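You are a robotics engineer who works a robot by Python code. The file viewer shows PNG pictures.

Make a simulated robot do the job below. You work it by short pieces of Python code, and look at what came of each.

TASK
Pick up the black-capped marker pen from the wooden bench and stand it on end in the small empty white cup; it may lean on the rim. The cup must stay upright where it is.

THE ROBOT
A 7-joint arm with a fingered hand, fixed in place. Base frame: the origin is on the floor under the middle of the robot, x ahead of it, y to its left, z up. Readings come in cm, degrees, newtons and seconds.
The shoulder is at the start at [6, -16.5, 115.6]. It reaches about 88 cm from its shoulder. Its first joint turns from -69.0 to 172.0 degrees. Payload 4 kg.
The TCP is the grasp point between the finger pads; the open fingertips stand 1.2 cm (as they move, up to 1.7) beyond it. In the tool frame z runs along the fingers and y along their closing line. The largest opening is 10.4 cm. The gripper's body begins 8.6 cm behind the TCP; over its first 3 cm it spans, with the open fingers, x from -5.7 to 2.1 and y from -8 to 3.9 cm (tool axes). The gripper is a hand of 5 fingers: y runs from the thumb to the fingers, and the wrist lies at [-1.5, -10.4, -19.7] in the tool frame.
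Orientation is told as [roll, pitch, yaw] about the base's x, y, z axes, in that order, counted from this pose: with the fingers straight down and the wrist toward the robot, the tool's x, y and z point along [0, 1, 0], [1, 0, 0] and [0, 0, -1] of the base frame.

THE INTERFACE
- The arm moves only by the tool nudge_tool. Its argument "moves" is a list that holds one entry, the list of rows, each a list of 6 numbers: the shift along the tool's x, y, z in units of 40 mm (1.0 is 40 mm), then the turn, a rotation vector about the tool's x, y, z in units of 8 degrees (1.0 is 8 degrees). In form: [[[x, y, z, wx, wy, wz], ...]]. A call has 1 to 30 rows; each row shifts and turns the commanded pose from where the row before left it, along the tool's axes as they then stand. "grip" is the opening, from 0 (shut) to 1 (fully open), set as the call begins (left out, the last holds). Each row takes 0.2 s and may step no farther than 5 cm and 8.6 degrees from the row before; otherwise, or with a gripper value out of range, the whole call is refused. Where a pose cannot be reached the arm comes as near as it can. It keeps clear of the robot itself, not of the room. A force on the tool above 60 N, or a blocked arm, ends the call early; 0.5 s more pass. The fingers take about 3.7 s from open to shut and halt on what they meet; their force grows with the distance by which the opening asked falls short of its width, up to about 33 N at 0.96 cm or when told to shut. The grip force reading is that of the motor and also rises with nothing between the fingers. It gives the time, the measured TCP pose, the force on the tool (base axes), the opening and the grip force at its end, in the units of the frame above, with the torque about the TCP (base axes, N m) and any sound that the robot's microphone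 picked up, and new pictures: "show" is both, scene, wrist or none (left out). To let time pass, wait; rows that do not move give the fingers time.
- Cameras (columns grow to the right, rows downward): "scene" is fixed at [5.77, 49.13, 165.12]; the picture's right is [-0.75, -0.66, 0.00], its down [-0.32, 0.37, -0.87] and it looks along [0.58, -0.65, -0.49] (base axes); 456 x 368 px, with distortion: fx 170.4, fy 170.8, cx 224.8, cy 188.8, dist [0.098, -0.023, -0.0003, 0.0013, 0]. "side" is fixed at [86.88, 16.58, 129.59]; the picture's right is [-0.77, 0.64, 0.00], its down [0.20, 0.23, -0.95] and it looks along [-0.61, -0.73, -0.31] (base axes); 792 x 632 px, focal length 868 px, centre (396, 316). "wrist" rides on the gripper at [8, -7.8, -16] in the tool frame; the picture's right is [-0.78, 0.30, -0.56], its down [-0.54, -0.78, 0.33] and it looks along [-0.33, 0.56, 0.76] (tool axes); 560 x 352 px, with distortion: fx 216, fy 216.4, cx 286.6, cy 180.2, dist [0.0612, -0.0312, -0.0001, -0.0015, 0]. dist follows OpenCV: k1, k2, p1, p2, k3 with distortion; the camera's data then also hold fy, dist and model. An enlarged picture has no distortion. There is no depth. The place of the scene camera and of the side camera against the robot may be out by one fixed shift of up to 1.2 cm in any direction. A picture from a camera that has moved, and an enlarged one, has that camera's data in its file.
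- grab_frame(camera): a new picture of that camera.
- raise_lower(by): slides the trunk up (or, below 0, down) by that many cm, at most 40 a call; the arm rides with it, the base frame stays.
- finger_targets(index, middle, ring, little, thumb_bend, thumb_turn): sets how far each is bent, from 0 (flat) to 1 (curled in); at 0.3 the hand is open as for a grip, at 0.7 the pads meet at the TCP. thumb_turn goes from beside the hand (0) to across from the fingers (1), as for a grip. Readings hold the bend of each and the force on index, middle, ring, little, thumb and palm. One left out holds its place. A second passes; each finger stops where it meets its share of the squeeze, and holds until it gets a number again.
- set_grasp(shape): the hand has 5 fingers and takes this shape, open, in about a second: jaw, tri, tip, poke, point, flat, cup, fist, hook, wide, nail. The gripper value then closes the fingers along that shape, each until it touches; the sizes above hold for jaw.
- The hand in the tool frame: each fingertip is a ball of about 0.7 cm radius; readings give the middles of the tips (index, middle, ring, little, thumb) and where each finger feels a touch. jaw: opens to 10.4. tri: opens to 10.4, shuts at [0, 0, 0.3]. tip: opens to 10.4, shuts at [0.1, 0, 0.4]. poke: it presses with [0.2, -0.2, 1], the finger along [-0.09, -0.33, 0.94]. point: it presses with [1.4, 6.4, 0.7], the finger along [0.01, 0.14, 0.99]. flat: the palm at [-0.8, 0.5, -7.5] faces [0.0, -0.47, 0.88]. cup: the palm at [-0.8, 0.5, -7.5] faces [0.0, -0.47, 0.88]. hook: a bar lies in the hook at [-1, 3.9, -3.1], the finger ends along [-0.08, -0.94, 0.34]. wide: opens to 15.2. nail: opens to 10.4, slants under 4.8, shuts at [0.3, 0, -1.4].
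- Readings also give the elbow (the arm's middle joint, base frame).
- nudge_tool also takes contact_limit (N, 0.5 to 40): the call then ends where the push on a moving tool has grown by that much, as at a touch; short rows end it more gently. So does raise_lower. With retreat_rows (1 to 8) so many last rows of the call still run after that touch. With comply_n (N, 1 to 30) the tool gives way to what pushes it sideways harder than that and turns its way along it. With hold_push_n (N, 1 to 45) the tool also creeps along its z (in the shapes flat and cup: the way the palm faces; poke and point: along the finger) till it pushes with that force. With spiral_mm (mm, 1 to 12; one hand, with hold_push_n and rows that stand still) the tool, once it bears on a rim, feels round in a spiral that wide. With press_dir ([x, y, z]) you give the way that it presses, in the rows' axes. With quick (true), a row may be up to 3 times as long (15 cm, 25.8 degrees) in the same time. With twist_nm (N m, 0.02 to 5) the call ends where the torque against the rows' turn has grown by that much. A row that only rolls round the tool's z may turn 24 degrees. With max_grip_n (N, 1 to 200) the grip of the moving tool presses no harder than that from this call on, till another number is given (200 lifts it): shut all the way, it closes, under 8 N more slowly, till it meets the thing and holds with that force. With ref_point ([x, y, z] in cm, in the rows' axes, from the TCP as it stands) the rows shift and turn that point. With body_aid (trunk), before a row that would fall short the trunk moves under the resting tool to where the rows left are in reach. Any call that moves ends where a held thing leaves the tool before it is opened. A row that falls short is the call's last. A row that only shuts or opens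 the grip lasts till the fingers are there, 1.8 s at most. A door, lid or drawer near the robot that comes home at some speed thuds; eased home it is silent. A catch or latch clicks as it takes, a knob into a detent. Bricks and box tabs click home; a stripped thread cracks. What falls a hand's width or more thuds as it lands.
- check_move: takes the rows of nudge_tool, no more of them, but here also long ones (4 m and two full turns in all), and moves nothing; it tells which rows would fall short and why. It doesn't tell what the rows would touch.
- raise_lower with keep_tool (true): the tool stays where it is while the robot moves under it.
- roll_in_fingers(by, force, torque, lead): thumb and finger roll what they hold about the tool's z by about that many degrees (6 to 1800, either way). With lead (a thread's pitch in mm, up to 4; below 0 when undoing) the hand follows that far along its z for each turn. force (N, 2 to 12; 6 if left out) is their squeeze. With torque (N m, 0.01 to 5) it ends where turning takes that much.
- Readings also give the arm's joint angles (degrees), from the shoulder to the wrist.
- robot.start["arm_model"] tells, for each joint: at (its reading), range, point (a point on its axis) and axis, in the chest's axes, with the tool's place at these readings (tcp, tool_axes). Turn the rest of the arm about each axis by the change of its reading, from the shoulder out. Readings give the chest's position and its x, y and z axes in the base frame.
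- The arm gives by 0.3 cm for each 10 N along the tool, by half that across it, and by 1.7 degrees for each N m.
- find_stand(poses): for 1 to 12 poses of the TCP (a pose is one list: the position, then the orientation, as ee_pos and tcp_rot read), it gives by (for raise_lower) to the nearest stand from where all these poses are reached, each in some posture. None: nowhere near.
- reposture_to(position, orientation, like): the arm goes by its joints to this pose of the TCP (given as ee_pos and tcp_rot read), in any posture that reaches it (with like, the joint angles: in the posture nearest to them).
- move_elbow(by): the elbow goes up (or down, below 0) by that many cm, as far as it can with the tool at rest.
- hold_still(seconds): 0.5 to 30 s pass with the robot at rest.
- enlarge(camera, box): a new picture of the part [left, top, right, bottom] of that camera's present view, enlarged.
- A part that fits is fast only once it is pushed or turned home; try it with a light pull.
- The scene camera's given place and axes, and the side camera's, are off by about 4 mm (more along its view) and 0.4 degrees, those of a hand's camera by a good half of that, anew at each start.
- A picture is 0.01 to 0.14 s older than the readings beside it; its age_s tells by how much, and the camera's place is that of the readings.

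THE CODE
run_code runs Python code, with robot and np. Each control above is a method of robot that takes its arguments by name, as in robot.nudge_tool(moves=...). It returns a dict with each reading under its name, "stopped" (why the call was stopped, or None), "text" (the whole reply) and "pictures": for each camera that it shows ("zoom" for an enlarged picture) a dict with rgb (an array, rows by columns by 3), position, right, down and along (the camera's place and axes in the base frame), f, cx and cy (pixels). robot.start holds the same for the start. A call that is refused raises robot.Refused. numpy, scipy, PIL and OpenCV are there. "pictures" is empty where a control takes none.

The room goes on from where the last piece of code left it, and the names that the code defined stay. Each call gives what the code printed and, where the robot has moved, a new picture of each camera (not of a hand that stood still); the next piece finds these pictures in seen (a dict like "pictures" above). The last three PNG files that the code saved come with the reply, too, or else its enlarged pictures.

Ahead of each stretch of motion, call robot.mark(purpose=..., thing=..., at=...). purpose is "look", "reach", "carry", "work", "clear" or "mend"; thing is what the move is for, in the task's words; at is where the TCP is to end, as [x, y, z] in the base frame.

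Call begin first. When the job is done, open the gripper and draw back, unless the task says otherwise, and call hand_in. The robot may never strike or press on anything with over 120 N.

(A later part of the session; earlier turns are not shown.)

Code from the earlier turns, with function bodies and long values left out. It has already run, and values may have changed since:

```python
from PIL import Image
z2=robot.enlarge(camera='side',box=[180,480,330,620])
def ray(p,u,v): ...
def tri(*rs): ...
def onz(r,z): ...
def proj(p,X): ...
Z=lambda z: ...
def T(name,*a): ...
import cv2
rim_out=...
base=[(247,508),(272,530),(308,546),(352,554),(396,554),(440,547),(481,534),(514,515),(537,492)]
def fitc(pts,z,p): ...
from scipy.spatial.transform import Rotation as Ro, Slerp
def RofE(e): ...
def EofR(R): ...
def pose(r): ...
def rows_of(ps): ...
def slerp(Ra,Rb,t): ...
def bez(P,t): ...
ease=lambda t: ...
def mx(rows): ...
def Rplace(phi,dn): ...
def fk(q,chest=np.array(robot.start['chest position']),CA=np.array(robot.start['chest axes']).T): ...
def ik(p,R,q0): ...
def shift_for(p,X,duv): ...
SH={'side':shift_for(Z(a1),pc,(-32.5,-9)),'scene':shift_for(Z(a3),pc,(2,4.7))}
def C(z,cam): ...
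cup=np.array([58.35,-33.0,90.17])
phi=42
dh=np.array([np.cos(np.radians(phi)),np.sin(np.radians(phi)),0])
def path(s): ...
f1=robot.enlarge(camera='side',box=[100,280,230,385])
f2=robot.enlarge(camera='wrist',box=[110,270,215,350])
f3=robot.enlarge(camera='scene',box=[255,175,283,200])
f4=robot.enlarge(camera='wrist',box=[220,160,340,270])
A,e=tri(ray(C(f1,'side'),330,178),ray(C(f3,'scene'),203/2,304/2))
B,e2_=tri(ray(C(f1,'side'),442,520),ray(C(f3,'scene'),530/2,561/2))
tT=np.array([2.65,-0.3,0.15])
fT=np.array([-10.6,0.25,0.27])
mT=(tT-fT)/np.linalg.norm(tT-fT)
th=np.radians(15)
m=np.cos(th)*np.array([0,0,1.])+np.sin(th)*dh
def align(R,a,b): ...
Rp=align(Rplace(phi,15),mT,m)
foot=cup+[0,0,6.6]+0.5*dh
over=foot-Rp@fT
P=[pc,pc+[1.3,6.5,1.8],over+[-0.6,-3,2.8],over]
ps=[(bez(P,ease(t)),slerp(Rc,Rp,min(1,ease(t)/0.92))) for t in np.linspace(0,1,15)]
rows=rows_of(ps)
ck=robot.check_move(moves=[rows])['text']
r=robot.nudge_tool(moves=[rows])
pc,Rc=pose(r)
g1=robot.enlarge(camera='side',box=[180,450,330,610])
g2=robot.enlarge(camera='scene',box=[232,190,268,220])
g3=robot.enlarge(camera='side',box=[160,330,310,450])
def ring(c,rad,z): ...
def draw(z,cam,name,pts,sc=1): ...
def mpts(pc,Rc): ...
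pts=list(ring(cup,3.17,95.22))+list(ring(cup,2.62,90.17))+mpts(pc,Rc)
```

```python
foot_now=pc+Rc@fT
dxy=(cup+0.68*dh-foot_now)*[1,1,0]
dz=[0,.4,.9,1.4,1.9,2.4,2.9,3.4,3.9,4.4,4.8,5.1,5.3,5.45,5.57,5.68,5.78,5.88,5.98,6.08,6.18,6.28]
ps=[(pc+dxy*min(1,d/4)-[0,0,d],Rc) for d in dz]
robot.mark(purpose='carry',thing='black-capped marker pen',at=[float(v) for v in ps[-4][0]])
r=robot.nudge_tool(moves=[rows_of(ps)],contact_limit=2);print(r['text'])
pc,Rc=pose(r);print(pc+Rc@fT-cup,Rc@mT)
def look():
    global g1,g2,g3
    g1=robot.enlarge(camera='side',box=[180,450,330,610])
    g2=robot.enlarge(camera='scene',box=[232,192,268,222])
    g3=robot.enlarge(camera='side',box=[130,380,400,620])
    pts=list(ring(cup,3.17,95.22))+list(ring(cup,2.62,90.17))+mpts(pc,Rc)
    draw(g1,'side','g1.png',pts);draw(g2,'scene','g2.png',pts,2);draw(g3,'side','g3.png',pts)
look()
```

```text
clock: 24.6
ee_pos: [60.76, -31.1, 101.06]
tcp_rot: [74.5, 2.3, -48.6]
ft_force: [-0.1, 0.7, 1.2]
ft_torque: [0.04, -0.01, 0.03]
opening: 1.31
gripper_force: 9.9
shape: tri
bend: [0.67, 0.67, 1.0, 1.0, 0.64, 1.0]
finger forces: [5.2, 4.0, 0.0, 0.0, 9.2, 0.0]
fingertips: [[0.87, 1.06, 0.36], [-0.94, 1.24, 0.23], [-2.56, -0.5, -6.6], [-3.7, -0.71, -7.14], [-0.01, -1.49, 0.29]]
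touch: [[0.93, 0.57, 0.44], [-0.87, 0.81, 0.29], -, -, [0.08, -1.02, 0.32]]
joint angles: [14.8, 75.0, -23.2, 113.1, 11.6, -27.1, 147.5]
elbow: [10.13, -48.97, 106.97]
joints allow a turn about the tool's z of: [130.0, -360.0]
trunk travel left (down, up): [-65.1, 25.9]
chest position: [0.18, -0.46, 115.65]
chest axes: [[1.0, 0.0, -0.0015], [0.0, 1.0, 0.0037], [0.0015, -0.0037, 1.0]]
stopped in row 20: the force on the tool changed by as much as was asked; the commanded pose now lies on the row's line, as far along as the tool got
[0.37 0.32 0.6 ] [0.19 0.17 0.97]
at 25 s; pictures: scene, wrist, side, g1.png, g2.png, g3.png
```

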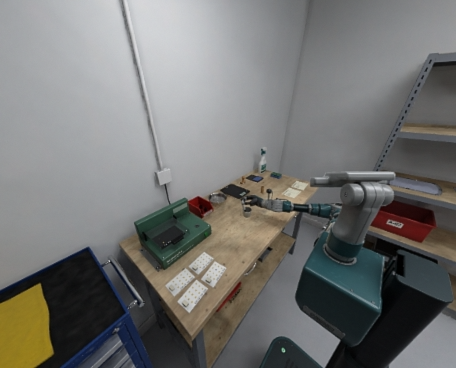

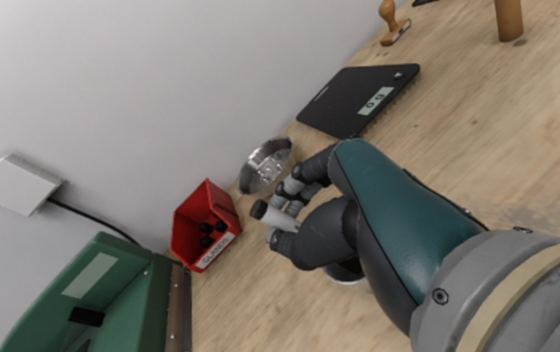

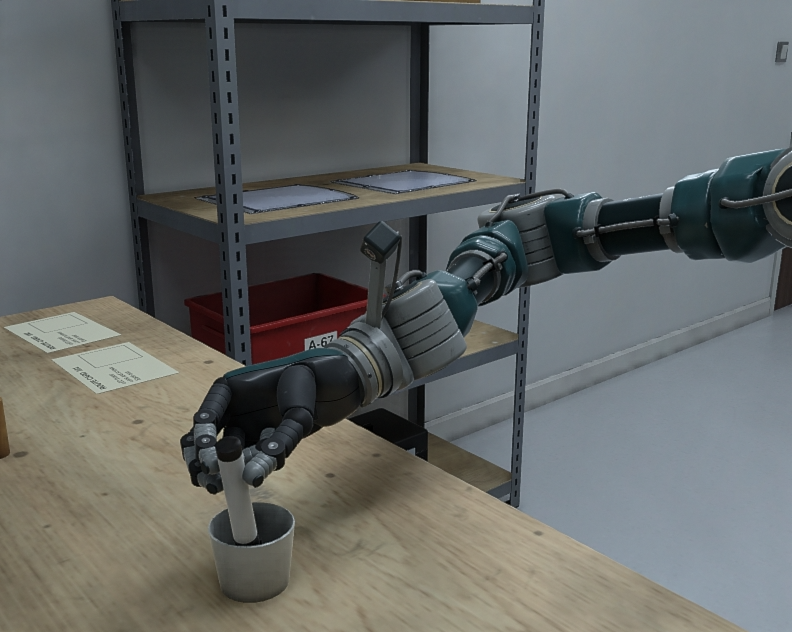

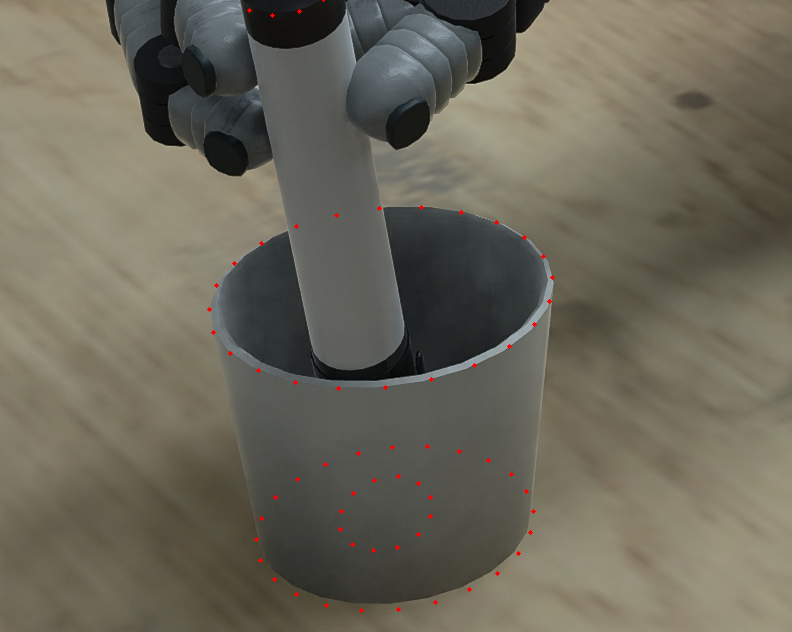

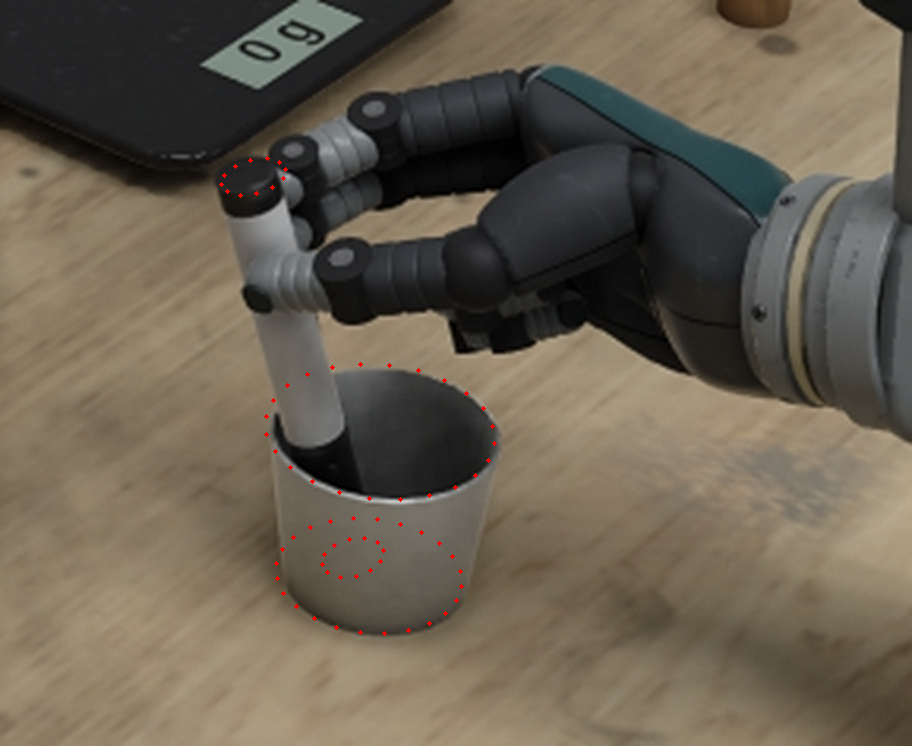

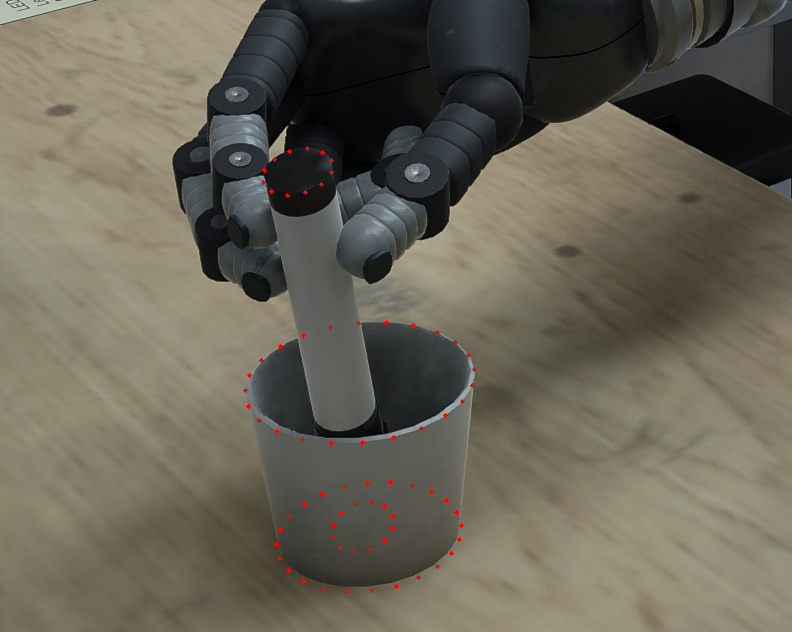

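```python
F=pc+Rc@fT+0.7*dh
ax=np.cross([0,0,1.],dh)
ps=[]
for a in (0,0.9,1.8,2.4):
    Q=Ro.from_rotvec(ax*np.radians(a)).as_matrix();ps.append((F+Q@(pc-F),Q@Rc))
robot.mark(purpose='carry',thing='black-capped marker pen',at=[float(v) for v in ps[-1][0]])
r=robot.nudge_tool(moves=[rows_of(ps)]);print(r['text'])
pc,Rc=pose(r);print(pc+Rc@fT-cup,Rc@mT)
assert np.linalg.norm(r['ft_force'])<6 and r['stopped'] is None
robot.mark(purpose='clear',thing='black-capped marker pen',at=[float(v) for v in pc])
r=robot.nudge_tool(moves=[[[0]*6]],grip=0.42);print(r['text'])
g2=robot.enlarge(camera='scene',box=[232,192,268,222])
g3=robot.enlarge(camera='side',box=[130,380,400,620])
```

```text
clock: 25.6
ee_pos: [61.2, -30.71, 101.1]
tcp_rot: [72.2, 2.5, -49.0]
ft_force: [-0.5, -0.3, 1.5]
ft_torque: [-0.03, 0.02, -0.02]
opening: 1.31
gripper_force: 9.6
shape: tri
bend: [0.67, 0.67, 1.0, 1.0, 0.64, 1.0]
finger forces: [5.2, 4.1, 0.0, 0.1, 9.2, 0.1]
fingertips: [[0.87, 1.06, 0.36], [-0.94, 1.24, 0.23], [-2.56, -0.5, -6.6], [-3.7, -0.71, -7.14], [-0.01, -1.49, 0.29]]
touch: [[0.92, 0.56, 0.43], [-0.89, 0.76, 0.29], -, -, [-0.01, -0.96, 0.28]]
joint angles: [19.4, 74.9, -26.9, 113.1, 16.0, -29.8, 142.9]
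elbow: [10.87, -49.26, 107.3]
joints allow a turn about the tool's z of: [160.0, -360.0]
trunk travel left (down, up): [-65.1, 25.9]
chest position: [0.17, -0.45, 115.65]
chest axes: [[1.0, 0.0, -0.0014], [0.0, 1.0, 0.0037], [0.0014, -0.0037, 1.0]]
[0.47 0.48 0.75] [0.22 0.19 0.95]
clock: 27.5
ee_pos: [61.15, -30.62, 100.99]
tcp_rot: [72.2, 2.5, -49.1]
ft_force: [-0.2, -0.6, 1.0]
mean force: [0.34, 0.14, 0.49]
ft_torque: [0.01, -0.02, 0.02]
opening: 4.29
gripper_force: 0.1
shape: tri
bend: [0.53, 0.54, 0.95, 0.96, 0.53, 1.0]
finger forces: [0.0, 0.0, 0.0, 0.0, 0.0, 0.1]
fingertips: [[0.83, 2.82, 0.39], [-0.77, 2.81, 0.45], [-2.54, -0.71, -5.51], [-3.71, -0.87, -6.12], [0.04, -2.99, 0.32]]
joint angles: [19.4, 74.9, -26.8, 113.1, 15.9, -29.8, 143.0]
elbow: [10.87, -49.26, 107.3]
joints allow a turn about the tool's z of: [160.0, -360.0]
trunk travel left (down, up): [-65.1, 25.9]
chest position: [0.2, -0.47, 115.65]
chest axes: [[1.0, 0.0, -0.0016], [0.0, 1.0, 0.0038], [0.0016, -0.0038, 1.0]]
at 28 s; pictures: scene, wrist, side, 063_zoom.png, 064_zoom.png
```

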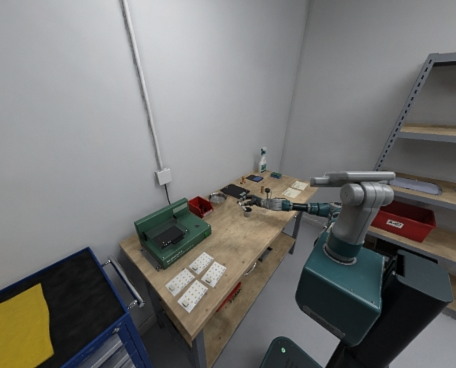

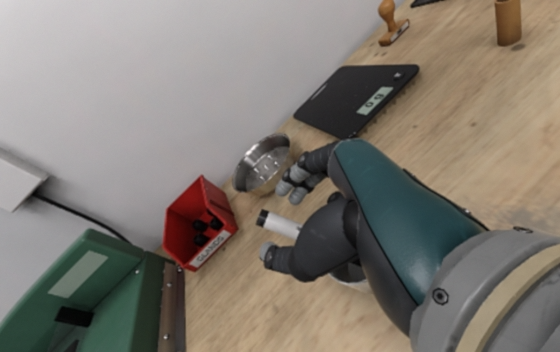

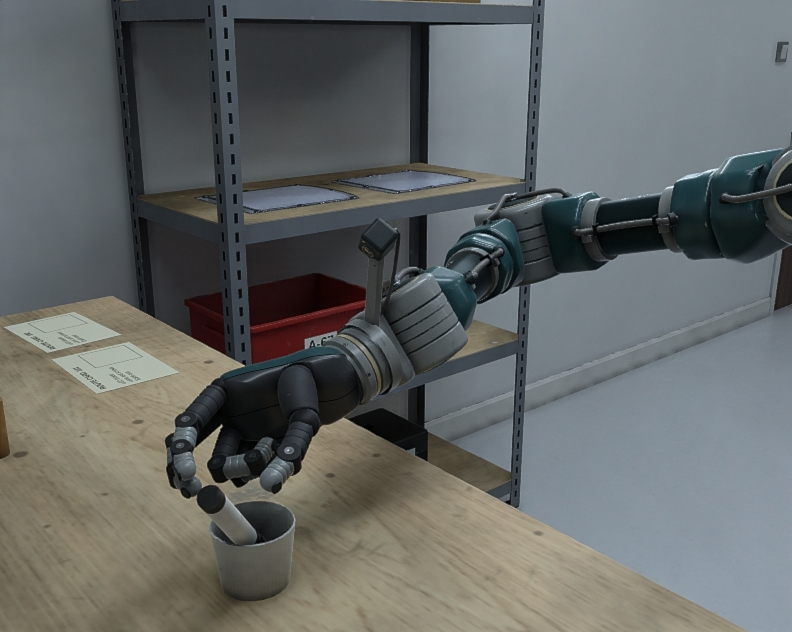

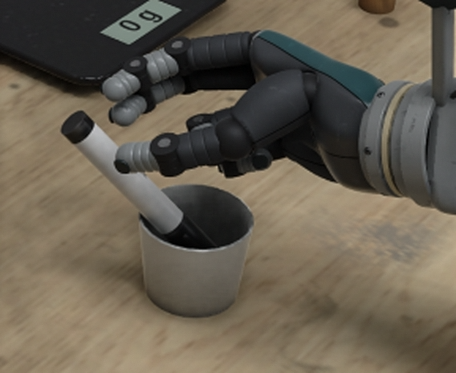

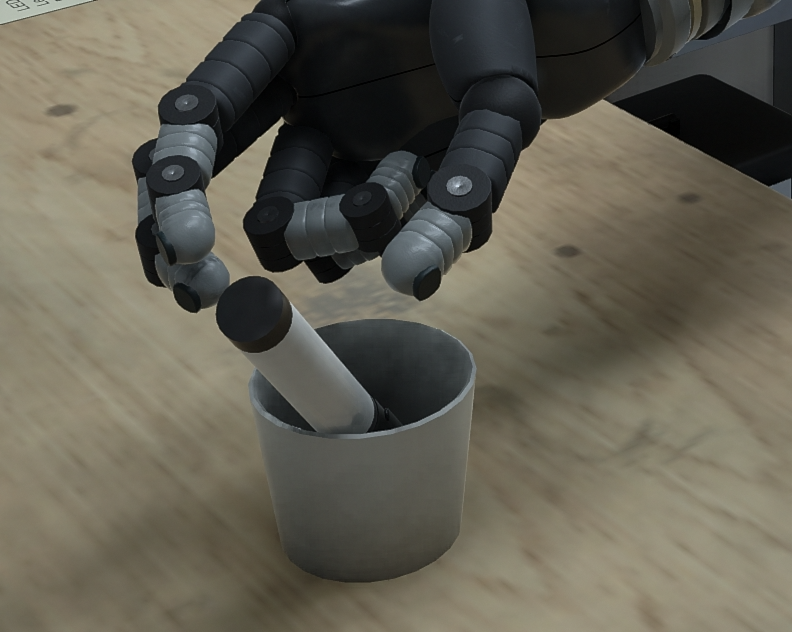

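```python
pc,Rc=pose(r)
A,e=tri(ray(C(g3,'side'),250,309),ray(C(g2,'scene'),74,124));print('tail',A,A-cup,e,Rc.T@(A-pc))
B,e=tri(ray(C(g3,'side'),343,411),ray(C(g2,'scene'),168,220));print('cap edge',B,B-cup,e,np.linalg.norm(A-B))
v=(A-B)/np.linalg.norm(A-B);print('tilt',np.degrees(np.arccos(v[2])),'foot',A-13.3*v-cup,'mid',A-6.65*v-cup)
h1=robot.enlarge(camera='side',box=[180,470,320,610])
h2=robot.enlarge(camera='wrist',box=[240,190,390,310])
h3=robot.enlarge(camera='side',box=[130,380,400,620])
print(h3['text'])
```

```text
tail [ 63.56 -28.91 101.08] [ 5.21  4.09 10.91] [0.06, 0.06] [0.99 0.28 2.77]
cap edge [ 59.29 -32.32  94.86] [0.94 0.68 4.69] [0.07, 0.07] 8.275339438915907
tilt 41.28307474133271 foot [-1.65 -1.39  0.91] mid [1.78 1.35 5.91]
2.63 times; it has an f, cx and cy of its own
at 28 s; pictures: 066_zoom.png, 067_zoom.png, 068_zoom.png
```

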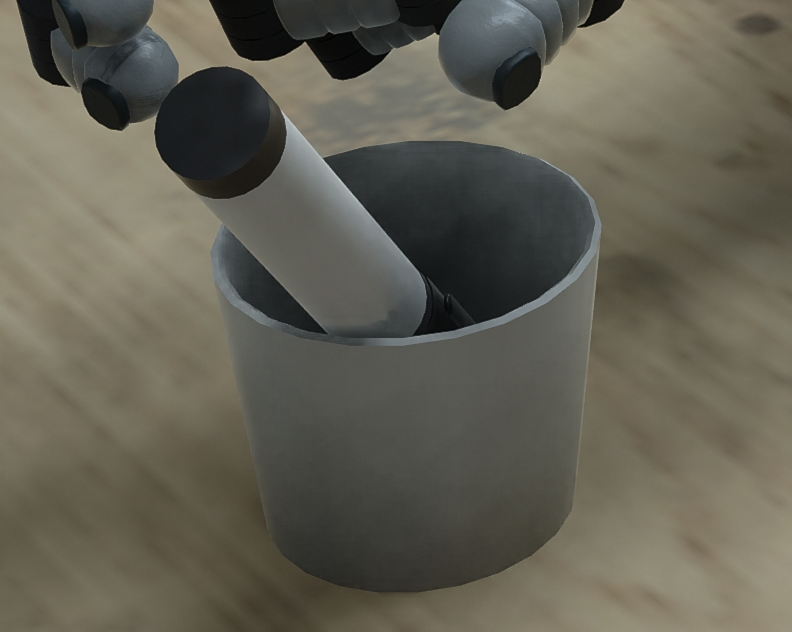

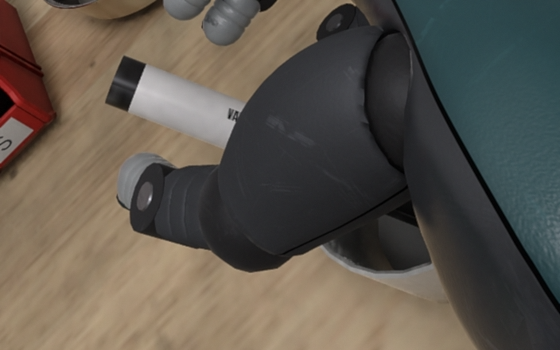

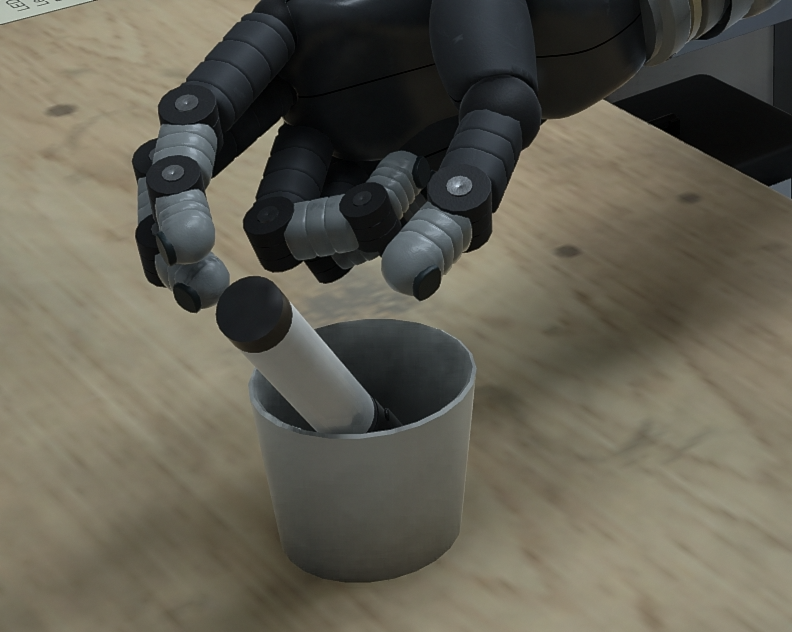

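```python
end=pc-12*dh+[0,0,12]
P=[pc,pc-5*dh+[0,0,3],end]
ps=[(bez(P,ease(t)),Rc) for t in np.linspace(0,1,11)]
rows=rows_of(ps);ck=robot.check_move(moves=[rows])['text'];print(mx(rows),ck)
assert 'every row is in reach' in ck
robot.mark(purpose='clear',thing='black-capped marker pen',at=[float(v) for v in end])
r=robot.nudge_tool(moves=[rows],grip=1.0);print(r['text'])
k0=robot.enlarge(camera='side',box=[180,470,320,610])
print(robot.hold_still(seconds=2)['clock'])
k1=robot.enlarge(camera='side',box=[180,470,320,610])
k2=robot.enlarge(camera='scene',box=[232,192,268,222])
```

```text
(np.float64(2.7579682200443885), np.float64(0.0)) every row is in reach
fingertips at the last pose, as now bent (base frame): [[54.6, -40.5, 113.5], [54.2, -40.8, 112.0], [47.3, -42.2, 112.3], [46.4, -42.7, 111.4], [50.5, -36.3, 113.0]]
clock: 30.0
ee_pos: [52.26, -38.81, 113.15]
tcp_rot: [72.2, 2.5, -49.1]
ft_force: [0.4, 0.8, 0.0]
ft_torque: [-0.03, -0.01, -0.01]
opening: 9.7
gripper_force: 0.1
shape: tri
bend: [0.31, 0.3, 0.95, 0.96, 0.35, 0.97]
finger forces: [0.0, 0.1, 0.0, 0.1, 0.0, 0.0]
fingertips: [[0.91, 5.68, 0.29], [-0.83, 5.91, 0.36], [-2.54, -0.71, -5.51], [-3.63, -0.78, -6.24], [-0.04, -5.91, 0.02]]
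joint angles: [36.9, 112.1, -45.6, 119.7, 22.4, -10.1, 163.6]
elbow: [0.28, -48.62, 125.71]
joints allow a turn about the tool's z of: [30.0, -20.0]
trunk travel left (down, up): [-65.1, 25.9]
chest position: [0.04, -0.42, 115.72]
chest axes: [[1.0, 0.0, -0.0009], [0.0, 1.0, 0.004], [0.0009, -0.004, 1.0]]
32.5
at 33 s; pictures: scene, wrist, side, 071_zoom.png, 073_zoom.png, 074_zoom.png
```

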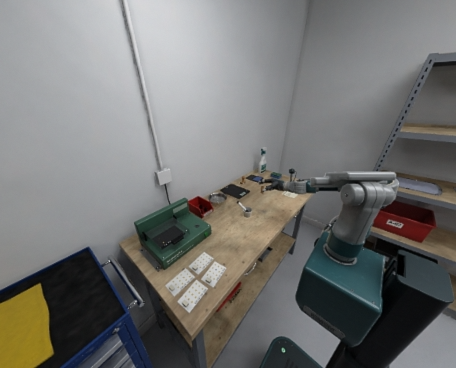

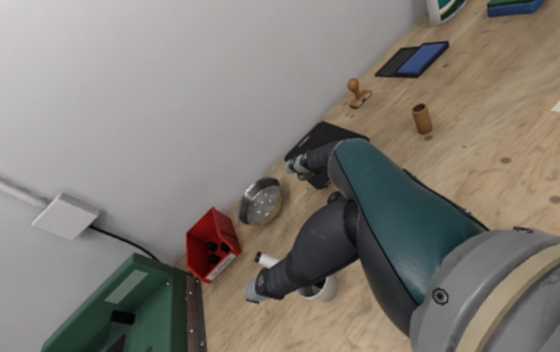

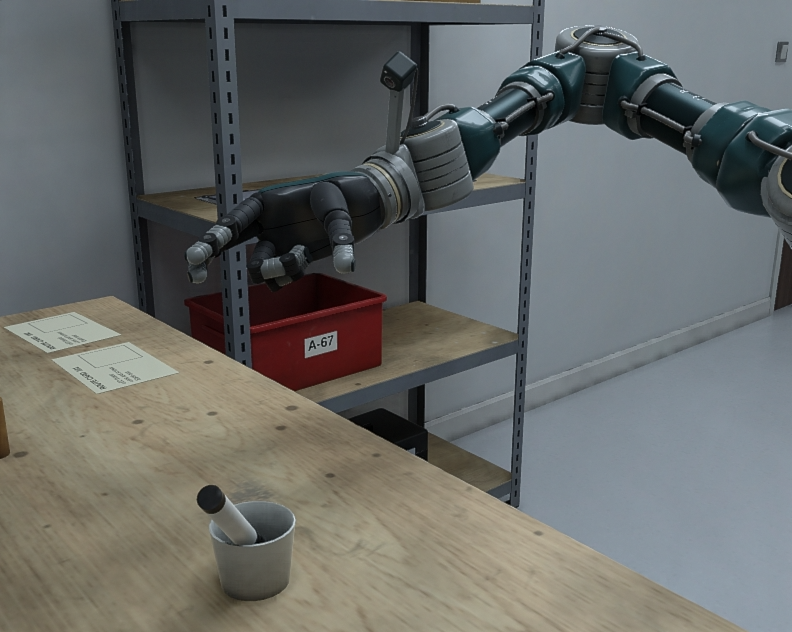

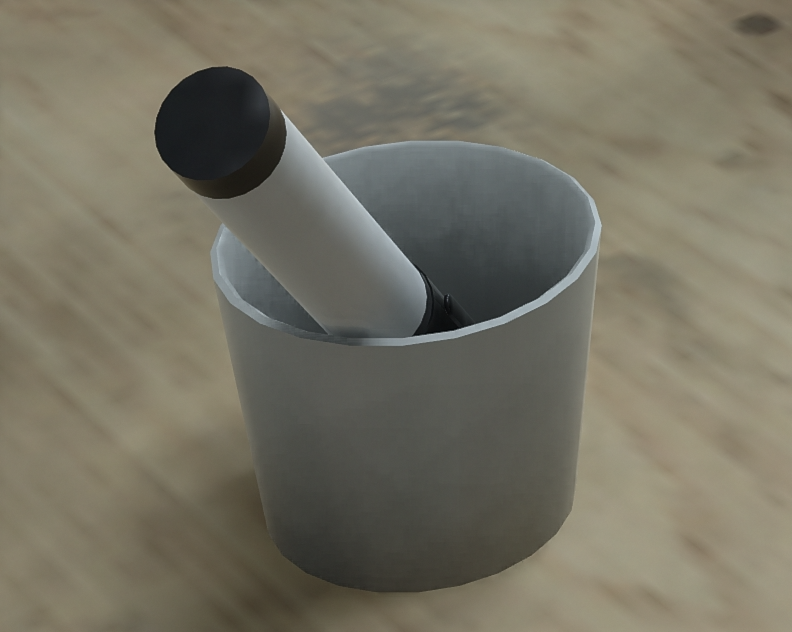

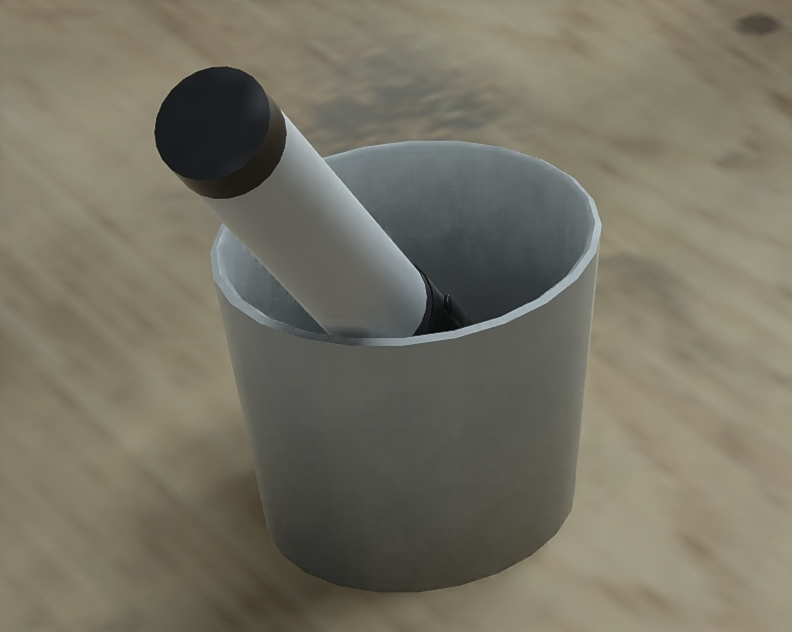

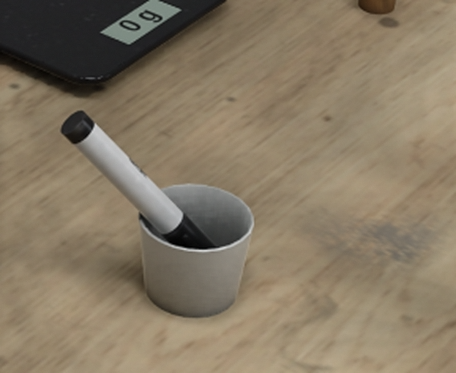

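Request:
hand_in()

```text
Handed in.
```

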